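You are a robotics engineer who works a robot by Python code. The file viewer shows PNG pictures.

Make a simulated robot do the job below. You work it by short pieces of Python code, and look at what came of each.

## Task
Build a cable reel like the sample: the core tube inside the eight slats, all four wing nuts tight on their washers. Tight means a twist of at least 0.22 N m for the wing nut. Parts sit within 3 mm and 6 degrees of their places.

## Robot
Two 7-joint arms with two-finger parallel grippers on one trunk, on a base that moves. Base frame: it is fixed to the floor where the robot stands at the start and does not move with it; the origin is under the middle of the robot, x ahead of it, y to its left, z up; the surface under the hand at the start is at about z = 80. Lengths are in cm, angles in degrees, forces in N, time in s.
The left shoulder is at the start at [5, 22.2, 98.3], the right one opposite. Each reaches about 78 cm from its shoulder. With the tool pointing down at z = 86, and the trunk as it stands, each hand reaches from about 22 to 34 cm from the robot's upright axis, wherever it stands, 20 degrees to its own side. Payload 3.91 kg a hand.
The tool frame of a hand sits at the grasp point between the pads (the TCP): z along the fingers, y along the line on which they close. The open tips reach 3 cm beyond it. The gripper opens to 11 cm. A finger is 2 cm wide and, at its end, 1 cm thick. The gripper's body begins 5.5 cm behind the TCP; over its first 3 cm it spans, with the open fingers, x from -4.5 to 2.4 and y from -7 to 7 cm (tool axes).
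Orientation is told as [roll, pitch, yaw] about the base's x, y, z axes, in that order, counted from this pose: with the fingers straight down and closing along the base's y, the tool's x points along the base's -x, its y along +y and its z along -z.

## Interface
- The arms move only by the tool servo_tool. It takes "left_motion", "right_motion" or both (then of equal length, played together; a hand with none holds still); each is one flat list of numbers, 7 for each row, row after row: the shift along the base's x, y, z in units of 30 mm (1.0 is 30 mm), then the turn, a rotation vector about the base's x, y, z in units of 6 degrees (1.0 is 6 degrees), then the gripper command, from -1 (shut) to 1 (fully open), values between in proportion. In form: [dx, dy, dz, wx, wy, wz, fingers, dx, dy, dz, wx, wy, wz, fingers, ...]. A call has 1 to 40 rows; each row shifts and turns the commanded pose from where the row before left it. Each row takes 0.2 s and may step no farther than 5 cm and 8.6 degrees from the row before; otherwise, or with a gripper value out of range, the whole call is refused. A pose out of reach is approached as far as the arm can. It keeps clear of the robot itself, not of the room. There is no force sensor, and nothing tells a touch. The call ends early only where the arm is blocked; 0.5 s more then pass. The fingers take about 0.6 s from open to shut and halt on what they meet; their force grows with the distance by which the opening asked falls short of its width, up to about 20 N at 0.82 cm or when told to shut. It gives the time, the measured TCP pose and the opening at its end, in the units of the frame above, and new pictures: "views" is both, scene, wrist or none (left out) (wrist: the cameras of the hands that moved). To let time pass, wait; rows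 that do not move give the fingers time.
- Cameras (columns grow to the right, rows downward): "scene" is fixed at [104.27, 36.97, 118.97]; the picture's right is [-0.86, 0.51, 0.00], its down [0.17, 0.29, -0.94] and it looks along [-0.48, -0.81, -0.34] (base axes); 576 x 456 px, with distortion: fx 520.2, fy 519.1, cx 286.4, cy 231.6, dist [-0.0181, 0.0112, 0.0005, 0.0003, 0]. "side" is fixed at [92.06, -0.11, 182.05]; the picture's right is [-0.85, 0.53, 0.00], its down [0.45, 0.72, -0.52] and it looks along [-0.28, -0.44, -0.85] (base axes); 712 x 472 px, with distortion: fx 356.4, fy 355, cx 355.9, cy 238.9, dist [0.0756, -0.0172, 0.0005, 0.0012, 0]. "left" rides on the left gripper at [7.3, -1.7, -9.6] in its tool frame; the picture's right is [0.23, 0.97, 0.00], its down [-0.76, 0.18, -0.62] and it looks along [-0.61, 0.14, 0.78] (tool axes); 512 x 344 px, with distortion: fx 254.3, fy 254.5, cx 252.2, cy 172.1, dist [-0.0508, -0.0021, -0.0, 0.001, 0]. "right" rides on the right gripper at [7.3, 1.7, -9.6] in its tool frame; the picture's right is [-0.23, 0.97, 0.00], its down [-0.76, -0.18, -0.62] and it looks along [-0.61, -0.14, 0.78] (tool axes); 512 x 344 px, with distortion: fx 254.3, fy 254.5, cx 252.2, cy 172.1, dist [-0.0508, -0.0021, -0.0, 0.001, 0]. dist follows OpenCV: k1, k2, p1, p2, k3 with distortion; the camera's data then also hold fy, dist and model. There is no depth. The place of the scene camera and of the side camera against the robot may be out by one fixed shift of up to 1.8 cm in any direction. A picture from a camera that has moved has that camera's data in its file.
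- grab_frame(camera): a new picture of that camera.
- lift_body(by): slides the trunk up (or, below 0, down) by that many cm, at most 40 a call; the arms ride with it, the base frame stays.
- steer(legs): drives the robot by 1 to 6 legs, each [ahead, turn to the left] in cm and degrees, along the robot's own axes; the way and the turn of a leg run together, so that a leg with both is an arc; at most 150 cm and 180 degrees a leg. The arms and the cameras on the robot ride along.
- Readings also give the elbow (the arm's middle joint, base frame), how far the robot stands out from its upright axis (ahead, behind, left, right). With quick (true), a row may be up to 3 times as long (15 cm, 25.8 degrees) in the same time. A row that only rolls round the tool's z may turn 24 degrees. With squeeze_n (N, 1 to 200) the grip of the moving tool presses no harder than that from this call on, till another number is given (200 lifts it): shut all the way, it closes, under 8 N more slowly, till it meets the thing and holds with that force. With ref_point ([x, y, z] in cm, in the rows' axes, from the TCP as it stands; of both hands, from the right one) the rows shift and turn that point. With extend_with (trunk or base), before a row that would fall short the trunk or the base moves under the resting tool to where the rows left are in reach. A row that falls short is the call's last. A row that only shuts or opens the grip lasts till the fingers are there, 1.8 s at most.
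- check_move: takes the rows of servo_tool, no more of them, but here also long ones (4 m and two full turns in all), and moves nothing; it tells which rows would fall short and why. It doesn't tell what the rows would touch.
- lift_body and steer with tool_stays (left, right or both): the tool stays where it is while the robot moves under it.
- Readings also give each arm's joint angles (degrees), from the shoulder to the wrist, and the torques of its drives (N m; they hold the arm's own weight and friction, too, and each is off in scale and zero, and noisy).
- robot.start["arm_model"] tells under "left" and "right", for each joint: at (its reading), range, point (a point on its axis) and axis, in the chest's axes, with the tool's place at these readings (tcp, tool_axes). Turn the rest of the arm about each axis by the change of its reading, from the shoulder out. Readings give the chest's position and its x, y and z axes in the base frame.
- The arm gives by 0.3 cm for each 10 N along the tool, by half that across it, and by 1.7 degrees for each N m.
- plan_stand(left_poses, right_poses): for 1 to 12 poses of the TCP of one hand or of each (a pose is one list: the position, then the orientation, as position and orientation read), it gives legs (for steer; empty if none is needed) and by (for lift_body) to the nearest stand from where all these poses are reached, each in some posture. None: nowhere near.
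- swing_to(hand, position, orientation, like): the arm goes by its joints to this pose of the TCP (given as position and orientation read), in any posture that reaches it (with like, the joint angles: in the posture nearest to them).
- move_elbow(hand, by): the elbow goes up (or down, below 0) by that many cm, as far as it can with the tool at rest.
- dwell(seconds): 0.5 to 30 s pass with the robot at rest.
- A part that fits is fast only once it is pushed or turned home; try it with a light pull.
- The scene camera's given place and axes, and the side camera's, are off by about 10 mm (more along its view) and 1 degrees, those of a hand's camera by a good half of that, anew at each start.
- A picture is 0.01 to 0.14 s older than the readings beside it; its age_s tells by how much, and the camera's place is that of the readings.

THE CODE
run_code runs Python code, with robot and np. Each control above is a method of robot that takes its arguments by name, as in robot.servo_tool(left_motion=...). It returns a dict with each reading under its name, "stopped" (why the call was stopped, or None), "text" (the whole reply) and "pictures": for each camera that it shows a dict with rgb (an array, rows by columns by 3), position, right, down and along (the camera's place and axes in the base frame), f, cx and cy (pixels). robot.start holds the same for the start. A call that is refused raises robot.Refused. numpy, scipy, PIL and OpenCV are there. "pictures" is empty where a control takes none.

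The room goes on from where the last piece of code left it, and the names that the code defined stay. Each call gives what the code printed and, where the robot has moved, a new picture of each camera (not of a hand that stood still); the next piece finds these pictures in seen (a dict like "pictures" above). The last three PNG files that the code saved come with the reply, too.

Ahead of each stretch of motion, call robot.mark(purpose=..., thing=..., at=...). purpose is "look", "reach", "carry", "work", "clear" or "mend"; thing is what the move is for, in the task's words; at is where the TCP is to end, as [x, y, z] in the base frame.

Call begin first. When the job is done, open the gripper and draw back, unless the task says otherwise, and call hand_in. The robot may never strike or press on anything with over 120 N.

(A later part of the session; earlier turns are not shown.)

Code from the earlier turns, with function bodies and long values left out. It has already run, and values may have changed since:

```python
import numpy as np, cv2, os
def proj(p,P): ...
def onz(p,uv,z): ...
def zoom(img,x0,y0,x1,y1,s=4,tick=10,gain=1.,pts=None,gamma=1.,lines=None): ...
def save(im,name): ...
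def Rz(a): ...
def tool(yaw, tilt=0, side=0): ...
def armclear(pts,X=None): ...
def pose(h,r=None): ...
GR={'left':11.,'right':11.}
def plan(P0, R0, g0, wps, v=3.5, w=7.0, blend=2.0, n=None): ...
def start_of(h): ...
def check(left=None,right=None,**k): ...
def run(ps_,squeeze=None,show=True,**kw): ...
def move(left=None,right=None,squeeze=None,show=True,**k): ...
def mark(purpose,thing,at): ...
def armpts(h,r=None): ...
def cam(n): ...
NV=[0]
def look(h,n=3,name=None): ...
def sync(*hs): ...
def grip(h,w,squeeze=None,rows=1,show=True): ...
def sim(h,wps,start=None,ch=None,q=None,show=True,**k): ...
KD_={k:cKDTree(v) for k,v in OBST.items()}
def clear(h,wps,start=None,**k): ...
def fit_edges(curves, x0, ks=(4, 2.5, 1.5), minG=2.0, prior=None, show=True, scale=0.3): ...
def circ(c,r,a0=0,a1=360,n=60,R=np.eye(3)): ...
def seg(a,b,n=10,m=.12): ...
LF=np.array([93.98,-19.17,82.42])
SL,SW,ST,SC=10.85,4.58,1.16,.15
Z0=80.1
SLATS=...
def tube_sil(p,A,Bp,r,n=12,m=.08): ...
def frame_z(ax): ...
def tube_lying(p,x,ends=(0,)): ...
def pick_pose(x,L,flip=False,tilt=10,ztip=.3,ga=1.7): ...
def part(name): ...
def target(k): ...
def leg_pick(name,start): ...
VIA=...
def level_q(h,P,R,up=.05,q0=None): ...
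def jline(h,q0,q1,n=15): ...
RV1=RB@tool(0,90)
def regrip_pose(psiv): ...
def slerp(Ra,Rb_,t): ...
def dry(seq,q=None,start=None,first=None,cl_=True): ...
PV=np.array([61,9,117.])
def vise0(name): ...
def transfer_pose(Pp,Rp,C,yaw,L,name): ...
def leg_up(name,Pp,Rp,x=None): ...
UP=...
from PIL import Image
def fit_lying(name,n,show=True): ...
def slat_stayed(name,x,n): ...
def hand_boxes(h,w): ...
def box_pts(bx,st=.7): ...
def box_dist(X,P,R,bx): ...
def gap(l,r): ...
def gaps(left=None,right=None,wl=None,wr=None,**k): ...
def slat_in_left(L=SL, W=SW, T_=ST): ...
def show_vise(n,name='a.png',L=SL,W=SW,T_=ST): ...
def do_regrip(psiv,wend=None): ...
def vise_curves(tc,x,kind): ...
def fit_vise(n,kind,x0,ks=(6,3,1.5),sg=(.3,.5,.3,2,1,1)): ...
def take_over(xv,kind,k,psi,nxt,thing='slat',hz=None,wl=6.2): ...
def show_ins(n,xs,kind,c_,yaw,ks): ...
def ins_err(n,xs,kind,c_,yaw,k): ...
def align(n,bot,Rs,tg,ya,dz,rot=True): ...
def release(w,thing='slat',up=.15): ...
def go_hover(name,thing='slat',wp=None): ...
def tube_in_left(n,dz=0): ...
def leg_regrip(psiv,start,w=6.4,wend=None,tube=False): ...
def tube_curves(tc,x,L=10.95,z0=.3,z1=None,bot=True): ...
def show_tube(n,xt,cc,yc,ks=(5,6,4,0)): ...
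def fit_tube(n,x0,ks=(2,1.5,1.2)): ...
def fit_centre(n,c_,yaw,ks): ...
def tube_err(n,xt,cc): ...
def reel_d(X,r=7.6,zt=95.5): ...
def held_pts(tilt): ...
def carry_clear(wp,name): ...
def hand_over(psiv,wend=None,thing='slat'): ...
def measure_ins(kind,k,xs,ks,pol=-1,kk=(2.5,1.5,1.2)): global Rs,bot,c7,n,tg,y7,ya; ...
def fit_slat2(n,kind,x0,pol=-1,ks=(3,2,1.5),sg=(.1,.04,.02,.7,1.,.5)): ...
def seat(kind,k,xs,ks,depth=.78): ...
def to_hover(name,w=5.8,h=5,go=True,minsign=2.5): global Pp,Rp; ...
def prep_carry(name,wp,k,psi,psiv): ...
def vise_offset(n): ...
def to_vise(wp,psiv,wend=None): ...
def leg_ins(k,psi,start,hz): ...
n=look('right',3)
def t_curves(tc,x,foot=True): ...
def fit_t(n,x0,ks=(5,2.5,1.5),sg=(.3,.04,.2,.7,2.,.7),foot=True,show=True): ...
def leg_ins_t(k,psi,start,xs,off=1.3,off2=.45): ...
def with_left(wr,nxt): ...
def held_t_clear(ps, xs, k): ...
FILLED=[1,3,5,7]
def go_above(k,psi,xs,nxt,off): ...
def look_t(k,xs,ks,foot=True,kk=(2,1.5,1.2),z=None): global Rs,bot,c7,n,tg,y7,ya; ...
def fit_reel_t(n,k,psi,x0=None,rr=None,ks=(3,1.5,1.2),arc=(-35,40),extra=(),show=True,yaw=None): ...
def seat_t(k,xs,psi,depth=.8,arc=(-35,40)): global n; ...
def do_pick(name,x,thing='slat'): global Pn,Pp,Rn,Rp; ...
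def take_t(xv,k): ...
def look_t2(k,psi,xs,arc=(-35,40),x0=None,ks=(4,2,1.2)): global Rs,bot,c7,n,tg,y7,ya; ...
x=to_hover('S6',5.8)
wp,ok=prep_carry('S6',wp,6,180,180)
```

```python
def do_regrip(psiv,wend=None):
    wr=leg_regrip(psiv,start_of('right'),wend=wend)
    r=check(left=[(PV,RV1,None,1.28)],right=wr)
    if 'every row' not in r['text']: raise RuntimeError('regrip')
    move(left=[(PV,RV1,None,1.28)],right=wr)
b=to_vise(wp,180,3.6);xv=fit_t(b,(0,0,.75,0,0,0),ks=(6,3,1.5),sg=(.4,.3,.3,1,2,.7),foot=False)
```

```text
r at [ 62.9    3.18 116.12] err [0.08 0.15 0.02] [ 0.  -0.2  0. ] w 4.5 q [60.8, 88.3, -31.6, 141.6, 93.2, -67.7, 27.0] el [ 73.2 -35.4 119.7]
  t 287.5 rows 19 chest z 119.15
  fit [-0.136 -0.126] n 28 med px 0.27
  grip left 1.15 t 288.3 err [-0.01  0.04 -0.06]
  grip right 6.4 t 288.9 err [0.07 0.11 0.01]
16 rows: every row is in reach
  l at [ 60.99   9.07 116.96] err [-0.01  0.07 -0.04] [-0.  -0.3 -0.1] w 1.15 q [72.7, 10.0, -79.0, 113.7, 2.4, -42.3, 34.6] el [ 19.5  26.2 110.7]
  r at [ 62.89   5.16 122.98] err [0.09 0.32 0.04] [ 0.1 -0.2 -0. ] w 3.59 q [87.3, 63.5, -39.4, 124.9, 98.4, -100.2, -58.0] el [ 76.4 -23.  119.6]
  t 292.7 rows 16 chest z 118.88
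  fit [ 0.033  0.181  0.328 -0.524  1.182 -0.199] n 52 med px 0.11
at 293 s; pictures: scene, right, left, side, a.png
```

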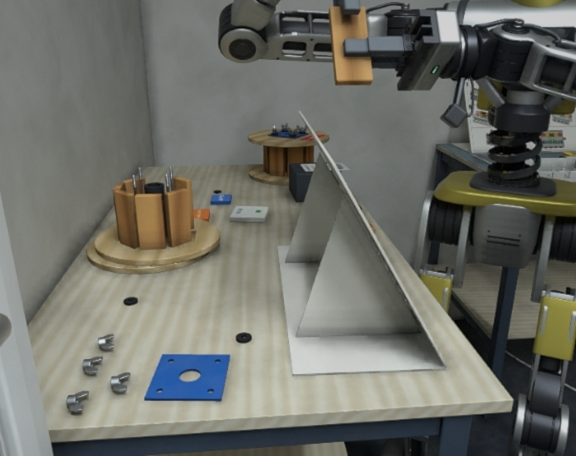

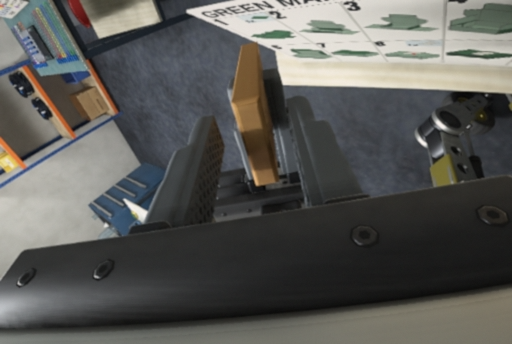

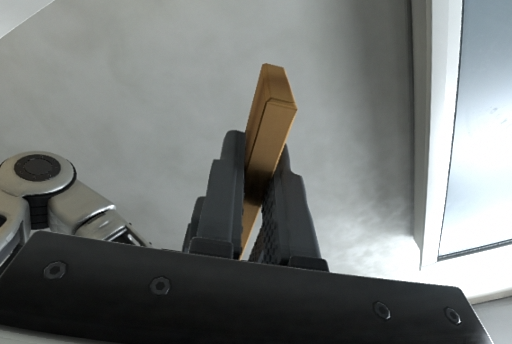

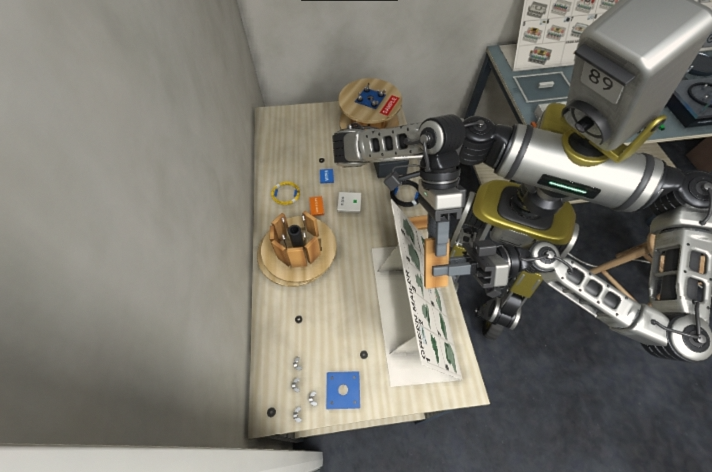

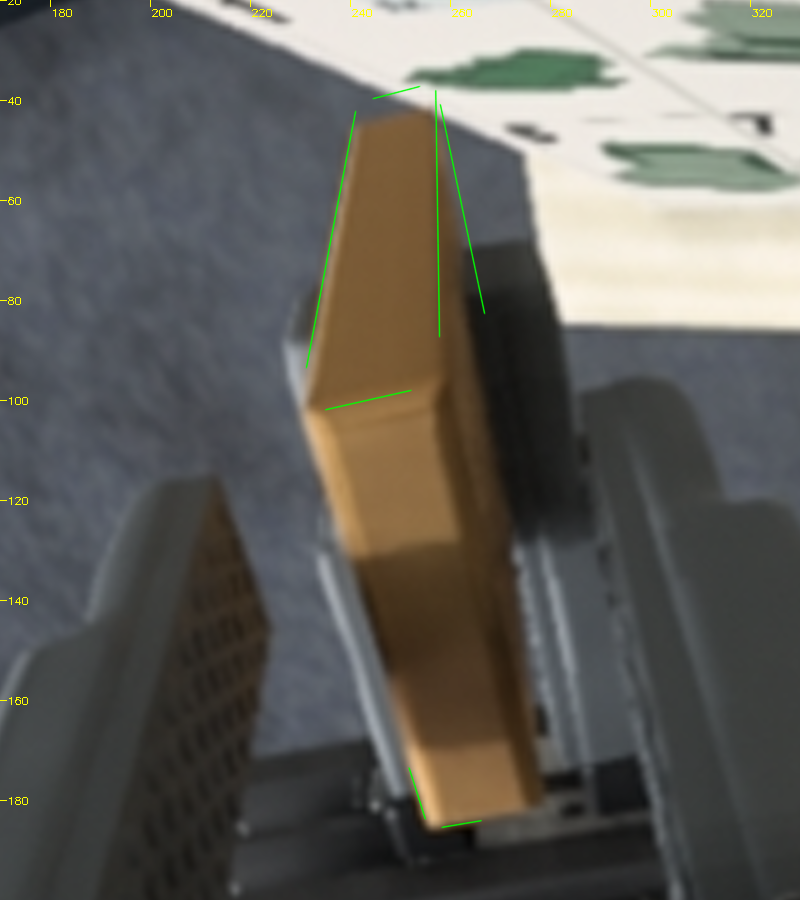

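```python
xv[4]=0;xv[1]=.2
xs=take_t(xv,6)
wr=leg_ins_t(6,180,start_of('right'),xs,off=1.);ps=with_left(wr,'S1')
clear('right',wr);sim('right',wr);r=check(right=wr);held_t_clear(ps,xs,6)
```

```text
grip right 1.15 t 294.3 err [0.12 0.25 0.04]
  grip left 6.22 t 295.1 err [-0.01  0.07 -0.07]
  fit [-0.117 -0.054  0.505 -0.097  0.493 -0.447] n 65 med px 0.09
right {'sign': 11.4, 'dbox': 33.0, 'sample': 39.3, 'wall': 5.1, 'zmin': 91.6}
right 23 rows; end q [  60.  102.  -79.   78.  101.  -74. -145.] maxerr 0.01 min [  60.   65.  -79.   78.   96. -105. -145.] max [ 86. 105. -38. 125. 101. -74. -59.] el [ 70. -40. 121.] sign 9.1
23 rows: every row is in reach
gaps slats/rods [8.68, 8.87, 0.67, 0.66, 5.6, 9.88, 5.69, 5.75, 2.5, 2.31]
at 295 s; pictures: scene, right, left, side, a.png
```

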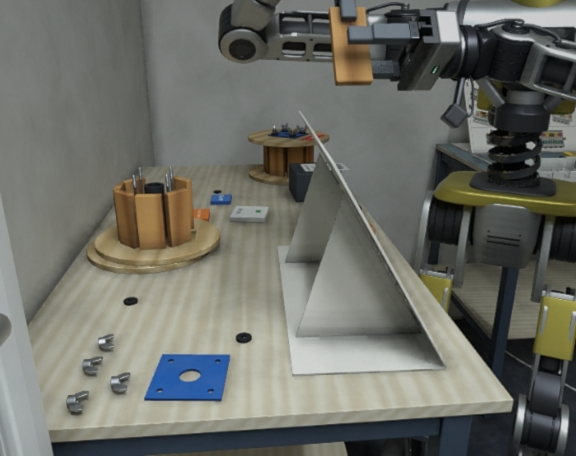

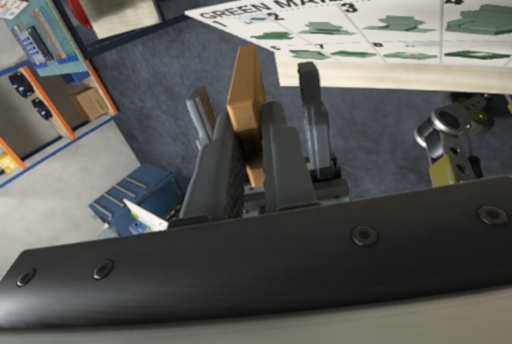

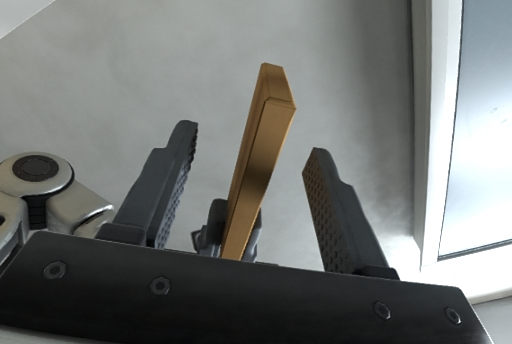

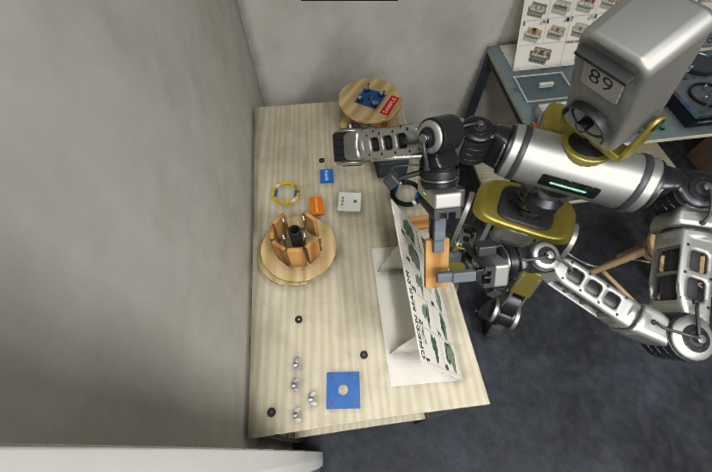

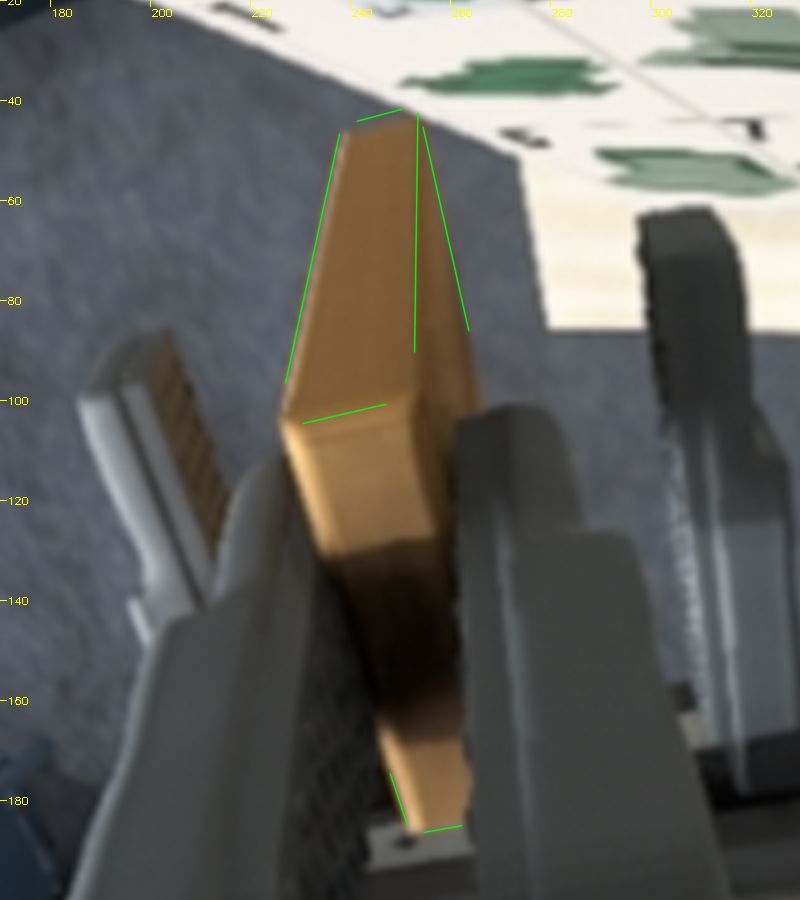

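```python
nn_='R%d'%(NV[0]+10)
x0=xs.copy();x0[4]=-.25
xs=fit_t(nn_,x0,ks=(1.5,1.2));im1=np.array(Image.open('a.png'));save(im1,'b.png')
sync('right')
wr=leg_ins_t(6,180,start_of('right'),xs,off=1.);ps=with_left(wr,'S1')
assert held_t_clear(ps,xs,6)>.5
mark('carry','slat',wr[-1][0]);run(ps)
look_t2(6,180,xs)
```

```text
fit [-0.142 -0.069  0.555 -0.113 -0.093 -0.767] n 74 med px 0.19
gaps slats/rods [8.76, 8.89, 0.67, 0.66, 5.6, 9.91, 5.78, 5.77, 2.54, 2.31]
  r at [ 93.96 -26.6   94.66] err [ 0.01 -0.28  0.  ] [-0.1  0.3 -0.1] w 1.14 q [56.3, 102.5, -76.8, 77.7, 101.6, -72.4, -144.8] el [ 70.1 -40.5 122.2]
  l at [ 60.93   9.07 116.76] err [-0.07  0.07 -0.24] [-0.   0.  -0.1] w 6.22 q [97.8, 10.0, -101.4, 113.8, -9.8, -44.1, 0.7] el [ 19.9  26.7 122.8]
  t 300.2 rows 23 chest z 119.14
  fit [ 93.796 -19.284  -1.889  11.95 ] n 29 med px 0.2
  bottom-slot: radial,tangential,z [0.65  0.213 0.903] yaw err 1.52 axis lean [-0.06  0.25]
at 300 s; pictures: scene, right, left, side, b.png, a.png
```

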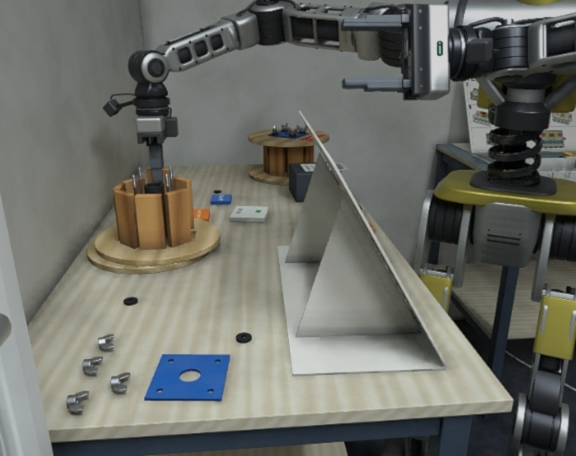

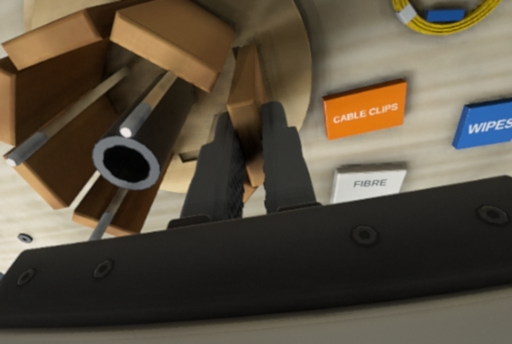

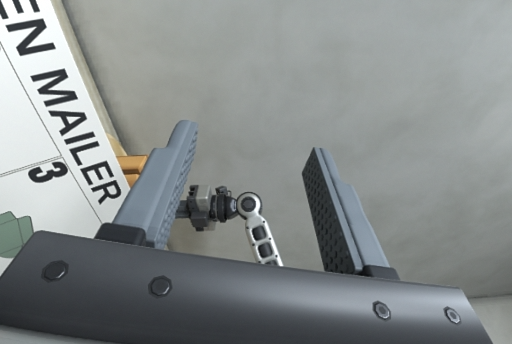

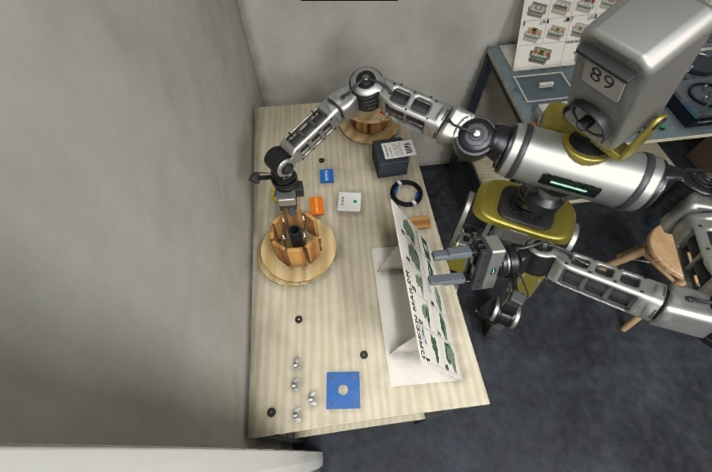

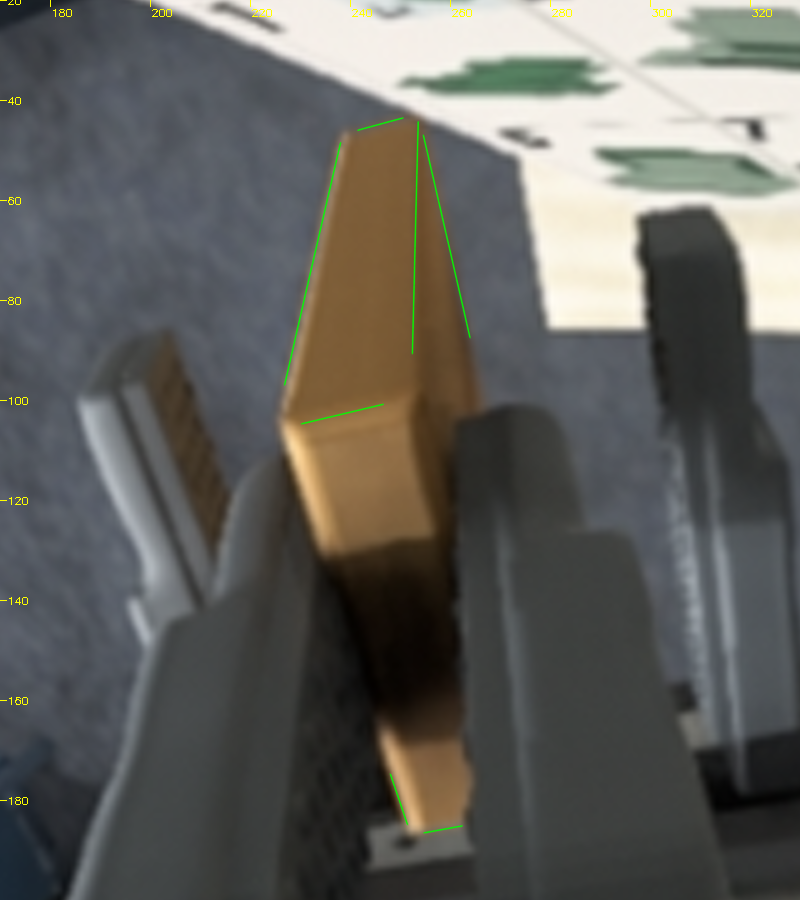

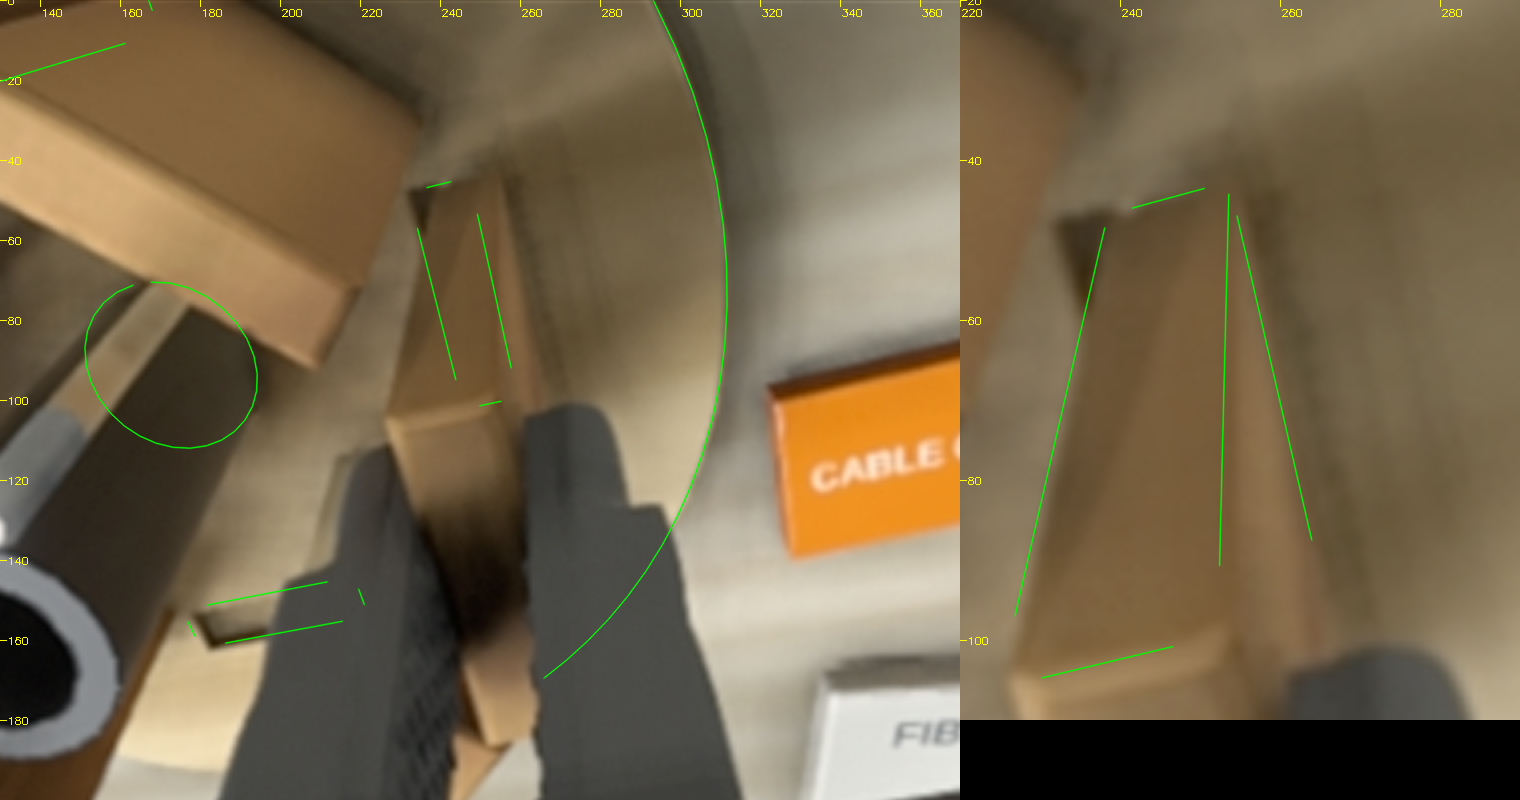

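```python
p=cam(n)
def fit6(n,x0,end=(-.6,-.25),ks=(2,1.2),inner=True):
    p=cam(n);x0=np.array(x0,float)
    def cv_(x):
        C=np.array([x[0],x[1],LF[2]]);Rk=Rz(x[2]+270);f=lambda a,b:C+Rk@[6.6+a,b,0];R4=Rz(x[2]+180);g=lambda a,b:C+R4@[6.6+a,b,0]
        cs=[(p,*seg(f(end[0],2.31),f(end[1],2.31),8,.1)),(p,*circ(C,11.95,235,310,16))]
        if inner: cs.append((p,*seg(f(-.615,2.2),f(-.615,1.6),6,.1)))
        cs+=[(p,*seg(g(-.615,-2.31),g(.615,-2.31),5,.2))]+[(p,*seg(g(s,-2.2),g(s,-.8),5,.1)) for s in(-.615,.615)]
        return cs
    x=fit_edges(cv_,x0,ks,prior=lambda y:(y-x0)/[.4,.4,.3])
    save(zoom(p['rgb'],160,20,330,180,6,20,gamma=.7,lines=[proj(p,c_[1]) for c_ in cv_(x)]),'b.png');return x
print(Rz(-270+.45)@(onz(p,(232,47.3),LF[2])[0]-[93.75,-19.28,82.35]))
xr=fit6(n,[93.68,-19.28,-.45]);c7=np.r_[xr[:2],LF[2]];y7=xr[2];bot,Rs,tg,ya=ins_err(n,xs,'t',c7,y7,6)
```

```text
[6.06316402 2.24704133 0.        ]
  fit [ 93.692 -19.304  -0.544] n 43 med px 0.11
  bottom-slot: radial,tangential,z [0.632 0.146 0.903] yaw err 0.18 axis lean [-0.06  0.26]
at 300 s; pictures: b.png
```

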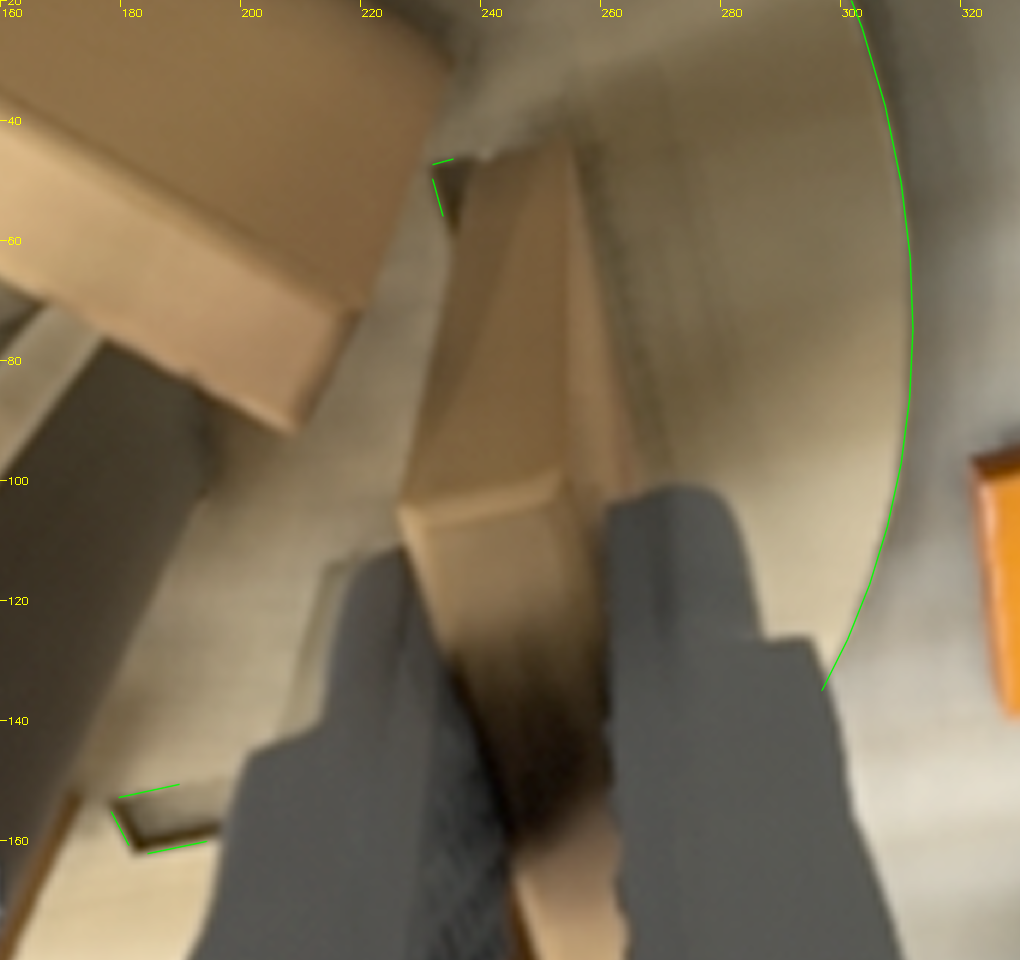

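```python
Pd,Rd=align(n,bot,Rs,tg,ya,.35,rot=False)
mark('carry','slat',Pd-[0,0,.9]);move(right=[(Pd,Rd,None,.2)],blend=1)
n=look('right',3)
xr=fit6(n,xr,end=(-.3,.5),inner=False,ks=(1.5,1.2));c7=np.r_[xr[:2],LF[2]];y7=xr[2];bot,Rs,tg,ya=ins_err(n,xs,'t',c7,y7,6)
```

```text
r at [ 93.8  -25.81  94.06] err [-0.02 -0.12 -0.04] [ 0.   0.2 -0. ] w 1.14 q [56.0, 101.7, -77.0, 78.3, 101.2, -71.5, -143.5] el [ 70.3 -40.2 121.9]
  t 301.2 rows 3 chest z 119.14
  fit [ 93.746 -19.194  -0.296] n 37 med px 0.15
  bottom-slot: radial,tangential,z [-0.063 -0.088  0.305] yaw err -0.05 axis lean [0.04 0.17]
at 301 s; pictures: scene, right, side, b.png
```

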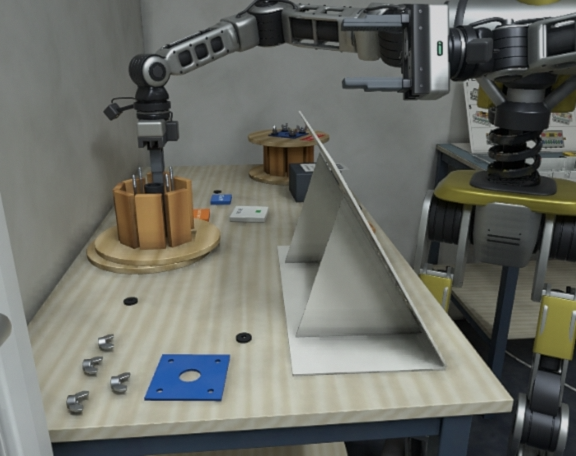

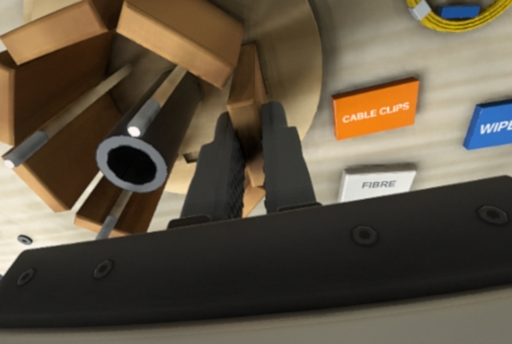

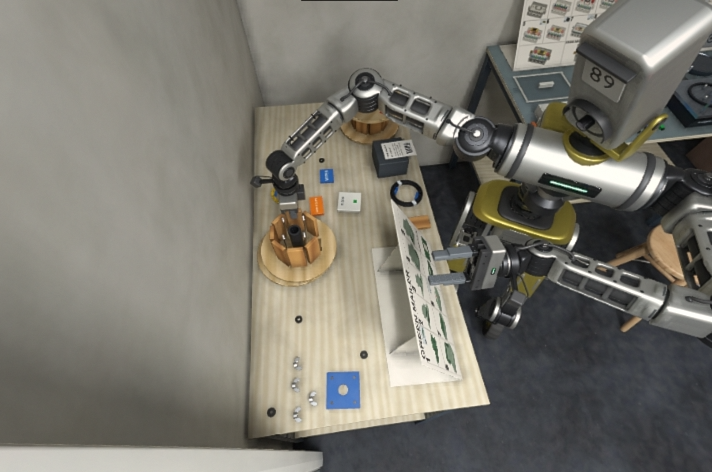

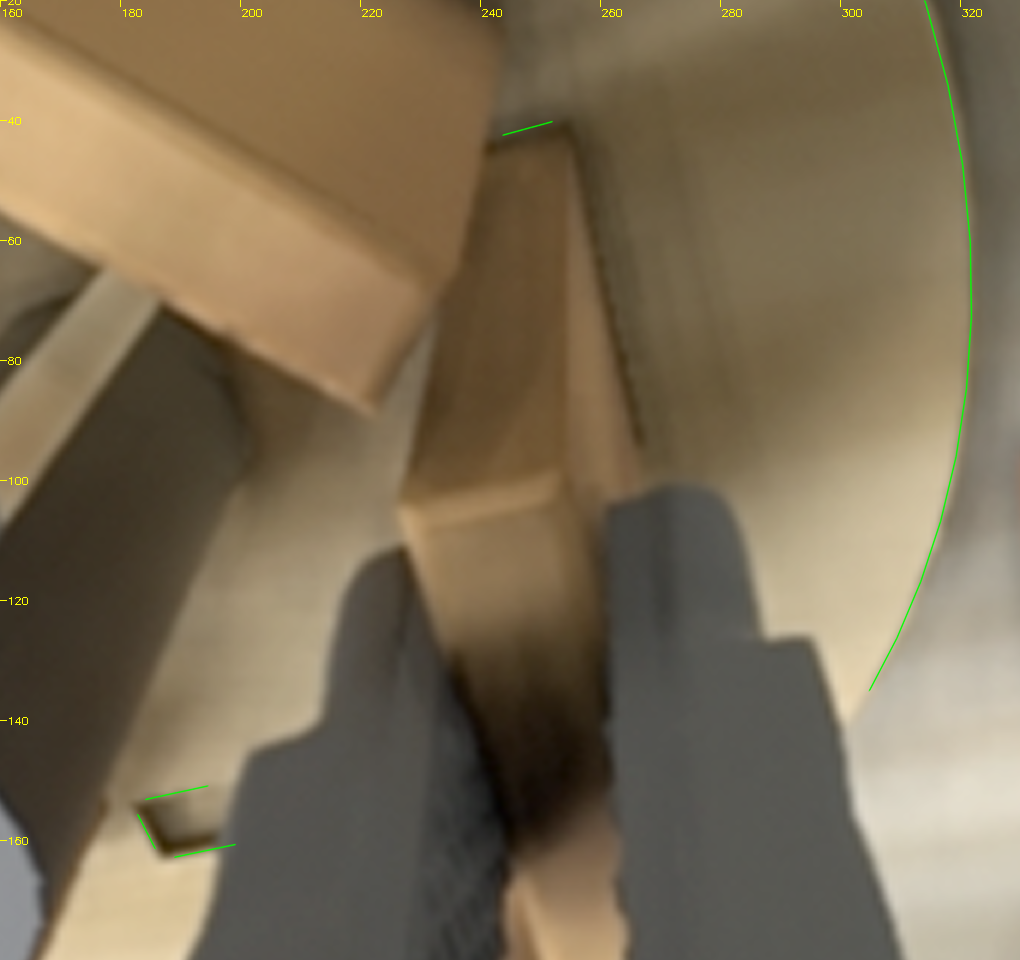

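```python
d=seat_t(6,xs,180)
```

```text
r at [ 93.94 -25.91  93.31] err [ 0.04 -0.16  0.31] [-0.1  0.1 -0.1] w 1.14 q [55.5, 101.0, -78.0, 77.5, 101.4, -70.1, -143.8] el [ 70.9 -39.7 121.6]
  t 302.4 rows 5 chest z 119.17
[-1.4 -0.1  7.5]
  fit [ 93.659 -19.836  -0.343  11.38 ] n 23 med px 0.19
  bottom-slot: radial,tangential,z [-0.573  0.161 -0.446] yaw err -0.04 axis lean [-0.12  0.08]
at 302 s; pictures: scene, right, side, b.png
```

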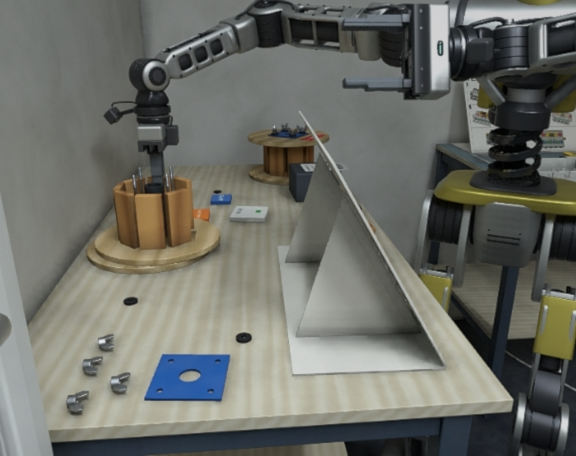

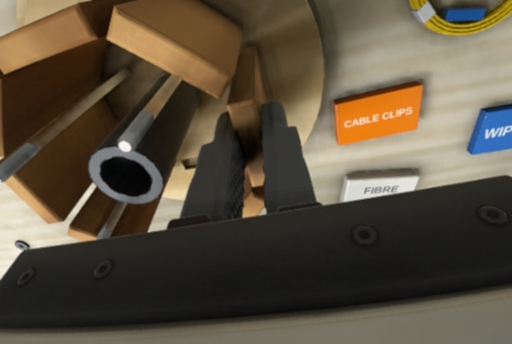

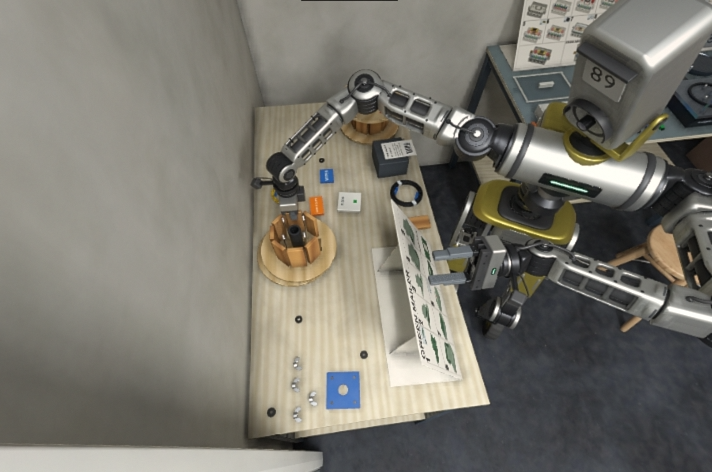

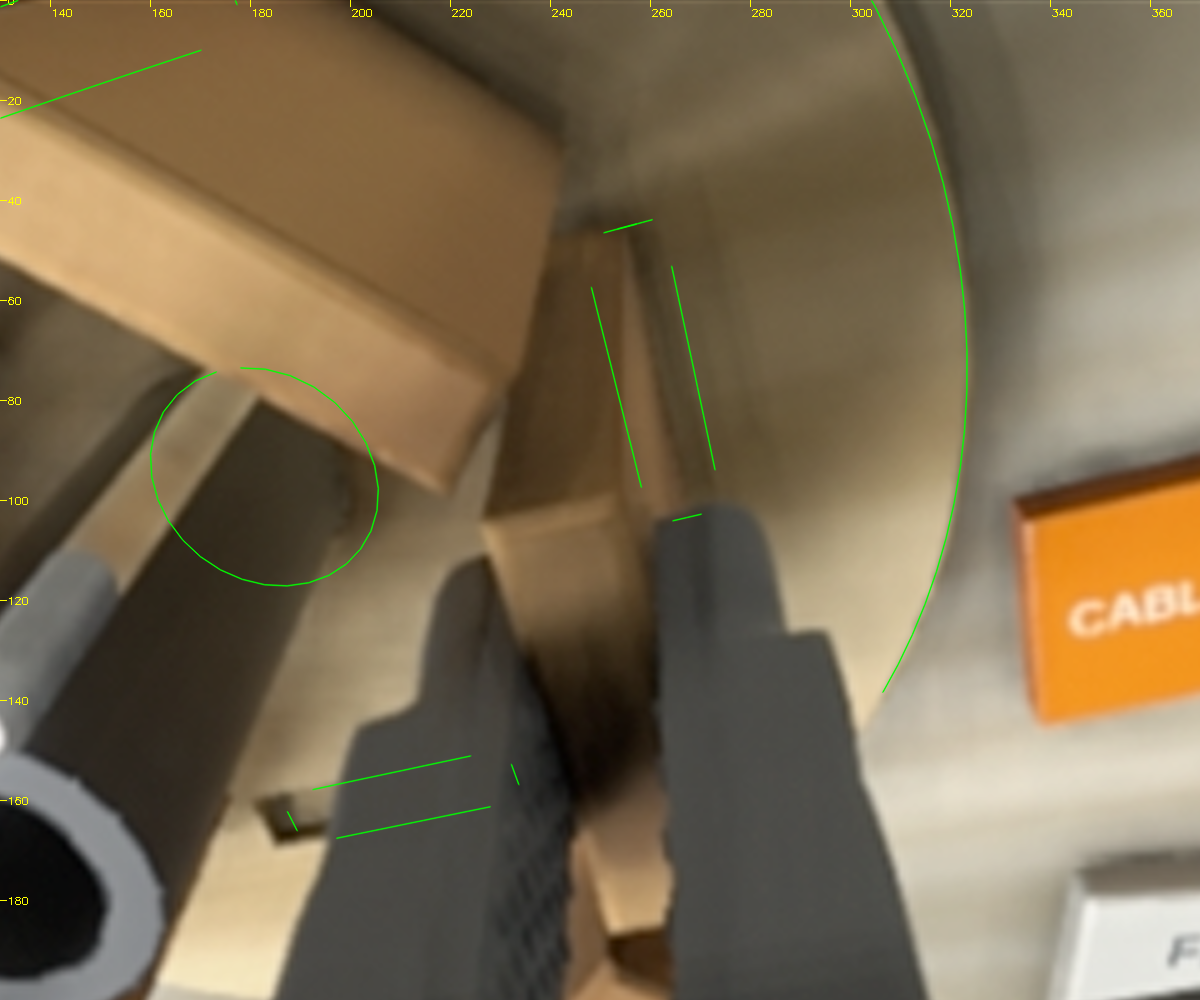

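```python
FILLED.append(6)
release(2.8,up=.25)
VIA['S1']=[([78,-30,100],(180,10)),([67,-27,95],(181,24))]
wp=to_hover('S1',5.7,go=False)
for t_ in (28,32,36):
    P_,R_=pick_pose(SLATS['S1'],SL,True,t_,.25);X=P_+box_pts(hand_boxes('right',5.7))@R_.T;X2=P_+[0,0,5]+box_pts(hand_boxes('right',5.7))@R_.T
    print(t_,KD_['sign'].query(X)[0].min().round(1),KD_['sign'].query(X2)[0].min().round(1),X[:,2].min().round(2), P_+R_@[10.5,1.7,-8])
```

```text
grip right 2.83 t 303.5 err [-0.02 -0.05 -0.07]
right {'sign': 1.4, 'dbox': 16.2, 'sample': 30.6, 'wall': 5.2, 'zmin': 85.1}
right 18 rows; end q [  54.  106. -111.  127.   96.  -47. -117.] maxerr 0.02 min [  54.  101. -111.   78.   96.  -81. -144.] max [  60.  129.  -70.  132.  110.  -47. -117.] el [ 69. -42. 123.] sign 2.9
16 rows: every row is in reach
reel 1.4
28 3.2 1.1 80.28 [ 73.35131061 -25.61120832  85.39768586]
32 3.9 1.6 80.28 [ 73.63756483 -25.60237545  84.44289127]
36 4.4 2.1 80.27 [ 73.85258859 -25.59574051  83.46815653]
at 304 s; pictures: scene, right, side
```

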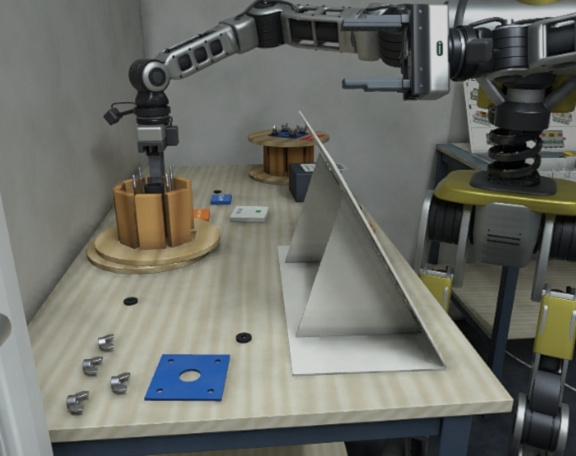

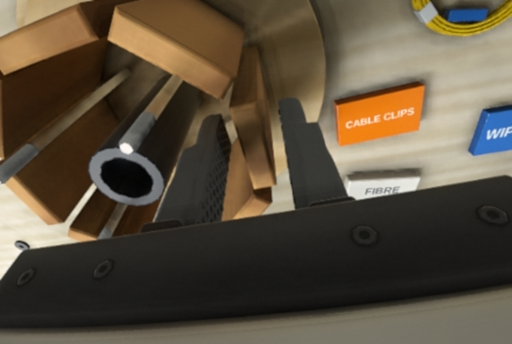

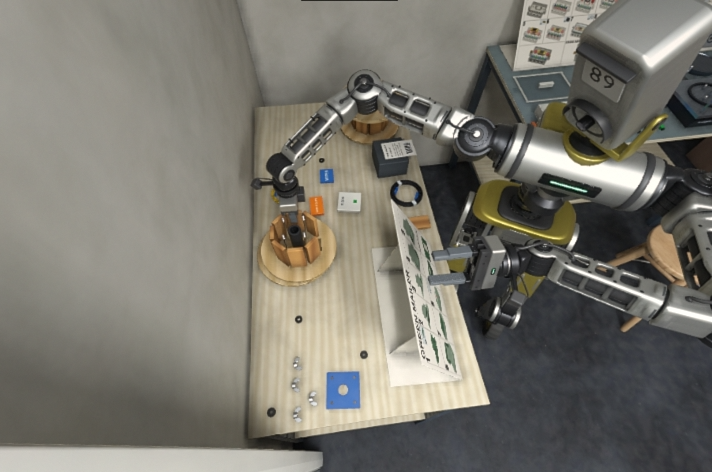

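```python
sync('right');P,R=start_of('right')
Pp,Rp=pick_pose(SLATS['S1'],SL,True,28,.25)
wp=[([P[0],P[1],100.3],R,None,.8),([79,-30,99.5],tool(180,12),5.7),([69,-28.5,92.5],tool(181,26),5.7),(Pp+[2.3,-1,3.8],Rp,5.7,.8)]
clear('right',wp);q,st=sim('right',wp);r=check(right=wp);sim('right',[(Pp+[.9,0,1.8],Rp,None),(Pp,Rp,None)],start=st,q=q)
def sign_gap(h,wps,w=None,start=None):
    path=plan(*(start or start_of(h)),GR[h],wps);return [round(float(KD_['sign'].query(P+box_pts(hand_boxes(h,w or max(g,1.1)))@R.T)[0].min()),1) for P,R,g in path]
print(sign_gap('right',wp+[(Pp+[.9,0,1.8],Rp,None),(Pp,Rp,None)]))
assert 'every row' in r['text']
mark('reach','slat',Pp);move(right=wp);print('sign',armclear(armpts('right')))
x=fit_lying('S1',look('right'))
```

```text
right {'sign': 3.9, 'dbox': 14.6, 'sample': 29.1, 'wall': 5.2, 'zmin': 83.9}
right 16 rows; end q [  55.  114. -105.  127.  103.  -56. -124.] maxerr 0.02 min [  55.  101. -105.   78.  100.  -82. -144.] max [  60.  126.  -70.  127.  112.  -56. -124.] el [ 66. -44. 125.] sign 4.6
16 rows: every row is in reach
right 4 rows; end q [  53.  106. -111.  127.   97.  -47. -117.] maxerr 0.01 min [  53.  106. -111.  127.   97.  -55. -123.] max [  55.  113. -106.  128.  102.  -47. -117.] el [ 69. -42. 123.] sign 3.7
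[23.9, 23.9, 23.8, 22.7, 20.7, 18.4, 16.4, 14.1, 12.1, 10.4, 9.1, 7.9, 6.8, 5.7, 4.5, 3.5, 3.2, 3.2]
  r at [ 62.65 -25.29  87.2 ] err [0.07 0.02 0.14] [-0.   0.1 -0.2] w 5.73 q [58.2, 114.6, -106.4, 127.4, 102.6, -57.9, -123.4] el [ 65.9 -44.7 124.4]
  t 307.2 rows 16 chest z 119.14
sign 4.6
  fit [ 55.411 -24.483   1.894] n 38 med px 0.1
[ 55.24123113 -24.46921748   1.76740102] -> [ 55.41 -24.48   1.89]
at 307 s; pictures: scene, right, side, a.png
```

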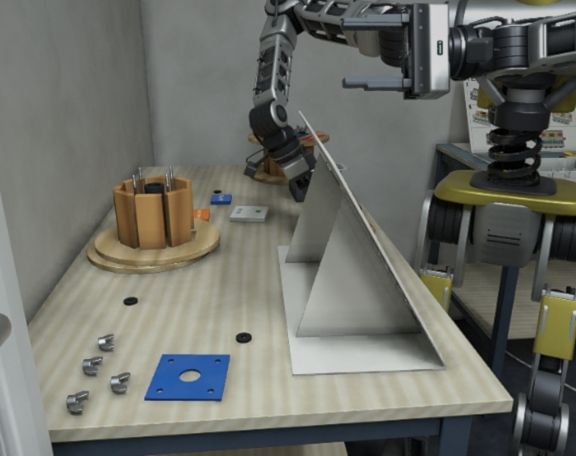

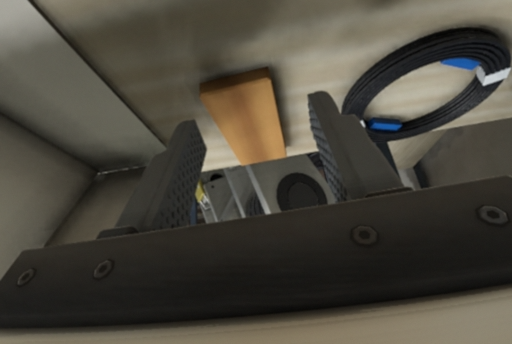

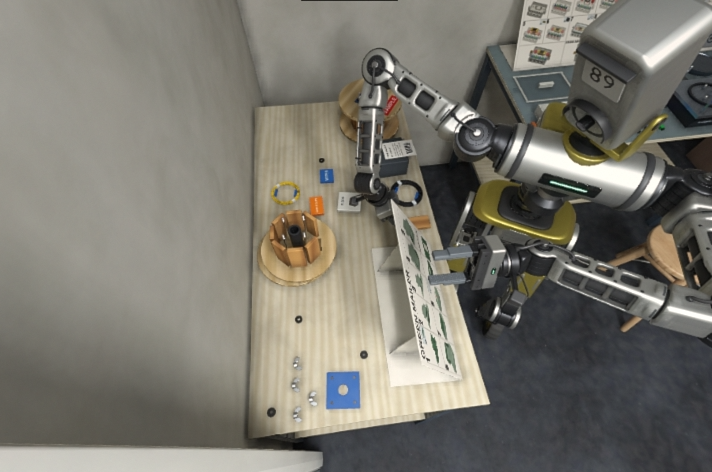

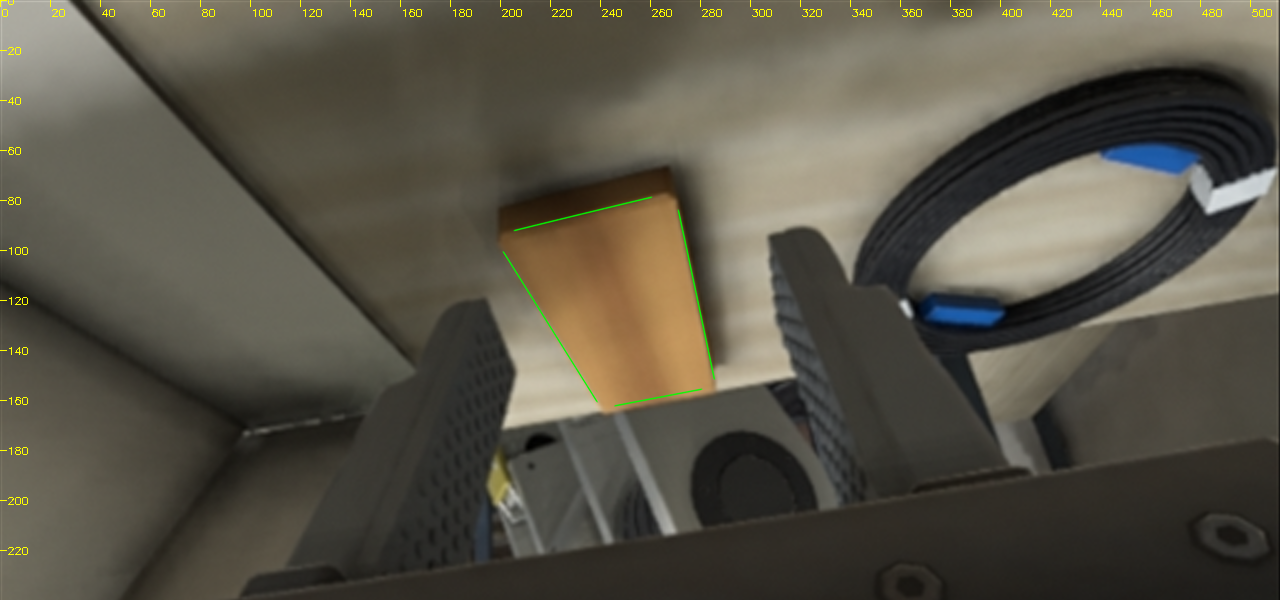

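```python
Pp,Rp=pick_pose(x,SL,True,28,.25)
mark('reach','slat',Pp);move(right=[(Pp+[.9,0,1.8],Rp,None,.7),(Pp-[0,0,.05],Rp,None,.5)])
n=look('right',1);assert slat_stayed('S1',x,n)
w=grip('right',0);assert abs(w-4.5)<.2
Pp,Rp=pose('right');x=np.array(x,float);yv=Rp[:,1];x[:2]-=yv[:2]*((np.r_[x[:2],Z0+ST/2]-Pp)@yv)
UP['S1']=[([68,-28,90],(178,27)),([80,-25,103],(145,18)),([82,-3,116],(100,28))]
wp,(Pn,Rn)=leg_up('S1',Pp,Rp,x);wp[0]=(Pp+[1,-.3,2.2],Rp,None,.6)
wp,ok=prep_carry('S1',wp,4,90,0);print(ok,sign_gap('right',wp,4.5))
```

```text
r at [ 60.43 -24.31  83.27] err [-0.02  0.    0.05] [-0.1  0.1 -0.4] w 5.73 q [55.5, 106.6, -112.2, 126.5, 96.8, -48.1, -117.3] el [ 68.5 -42.5 122.4]
  t 308.6 rows 5 chest z 119.14
  side edges [(0.2, 37.0), (-0.4, 17.0)]
  grip right 4.52 t 309.8 err [-0.04 -0.03  0.08]
right {'sign': 3.5, 'dbox': 15.1, 'sample': 29.3, 'wall': 18.5, 'zmin': 80.6}
right 26 rows; end q [ 59.  89. -26. 141.  97. -70.  27.] maxerr 0.02 min [  55.   89. -111.  101.   97.  -87. -131.] max [ 62. 124. -26. 141. 124. -49.  27.] el [ 73. -36. 120.] sign 3.8
right 16 rows; end q [  83.   62.  -34.  126.   98. -102.  123.] maxerr 0.02 min [  60.   62.  -34.  125.   98. -105.   28.] max [ 86.  90. -21. 141. 103. -71. 123.] el [ 76. -23. 119.] sign 8.4
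right 23 rows; end q [ 53. 104. -72. 100.  96. -71. -34.] maxerr 0.02 min [  53.   63.  -72.  100.   96. -106.  -34.] max [ 82. 108. -32. 125. 106. -71. 121.] el [ 70. -41. 123.] sign 8.5
[12.9, 10.0, 6.9, 4.6, 3.8, 3.8, 3.8, 3.4]
held {'reel': 6.6, 'sign': 5.9, 'dbox': 16.6, 'sample': 33.1, 'wall': 25.6}
26 rows: every row is in reach
True [3.3, 3.6, 4.8, 6.7, 8.2, 9.1, 9.7, 10.1, 11.5, 12.8, 12.8, 11.3, 10.5, 10.7, 11.1, 11.8, 12.7, 12.4, 10.6, 8.9, 8.1, 8.3, 8.7, 8.5, 8.5, 8.5]
at 310 s; pictures: scene, right, side
```

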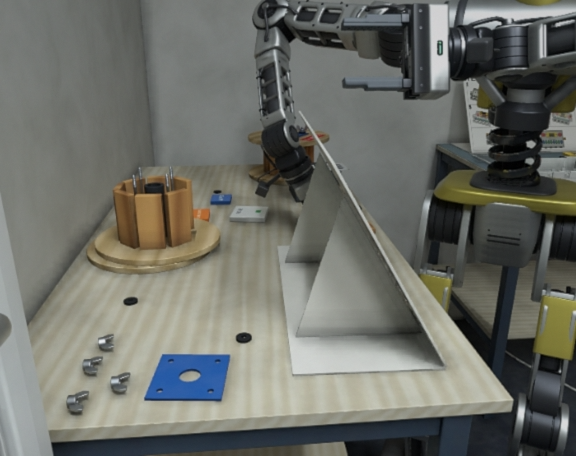

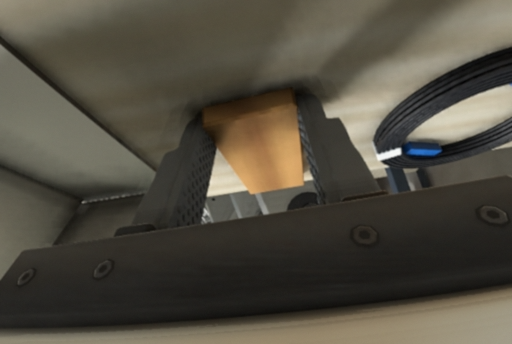

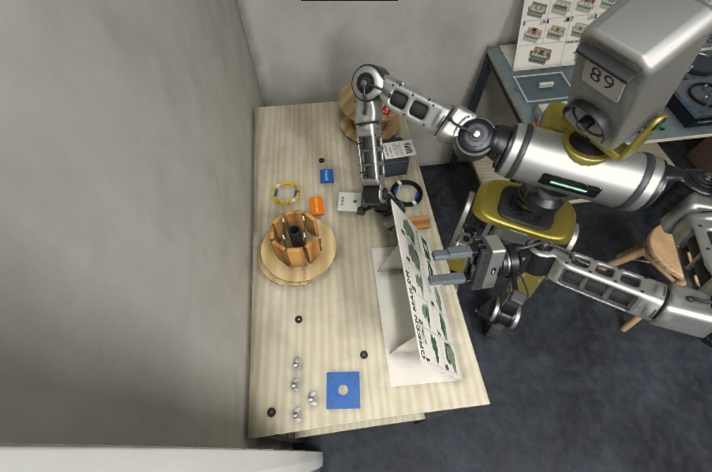

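```python
b=to_vise(wp,0,3.6);xv=fit_t(b,(0,0,.75,0,0,0),ks=(6,3,1.5),sg=(.4,.3,.3,1,2,.7),foot=False)
```

```text
r at [ 62.86   2.43 117.76] err [0.06 0.1  0.07] [0.2 0.  0.2] w 4.52 q [60.8, 88.8, -27.0, 140.7, 97.5, -70.0, 26.3] el [ 72.8 -35.6 120.2]
  t 315.4 rows 26 chest z 119.0
  fit [ 0.075 -0.393] n 28 med px 0.3
  grip left 1.12 t 316.2 err [-0.05  0.04 -0.06]
  grip right 6.41 t 316.8 err [0.08 0.1  0.  ]
16 rows: every row is in reach
  l at [ 60.95   9.09 116.97] err [-0.05  0.09 -0.03] [-0.1 -0.1  0. ] w 1.12 q [72.1, 10.0, -78.9, 113.8, 2.2, -42.5, 34.3] el [ 19.3  26.2 110.5]
  r at [ 62.9    4.83 122.97] err [ 0.1  -0.01  0.03] [ 0.1  0.1 -0.3] w 3.59 q [85.8, 64.0, -37.9, 125.7, 98.5, -100.3, 122.4] el [ 76.2 -23.4 119.3]
  t 320.4 rows 16 chest z 119.24
  fit [-0.143  0.038  1.224  0.896 -0.682 -0.675] n 51 med px 0.2
at 320 s; pictures: scene, right, left, side, a.png
```

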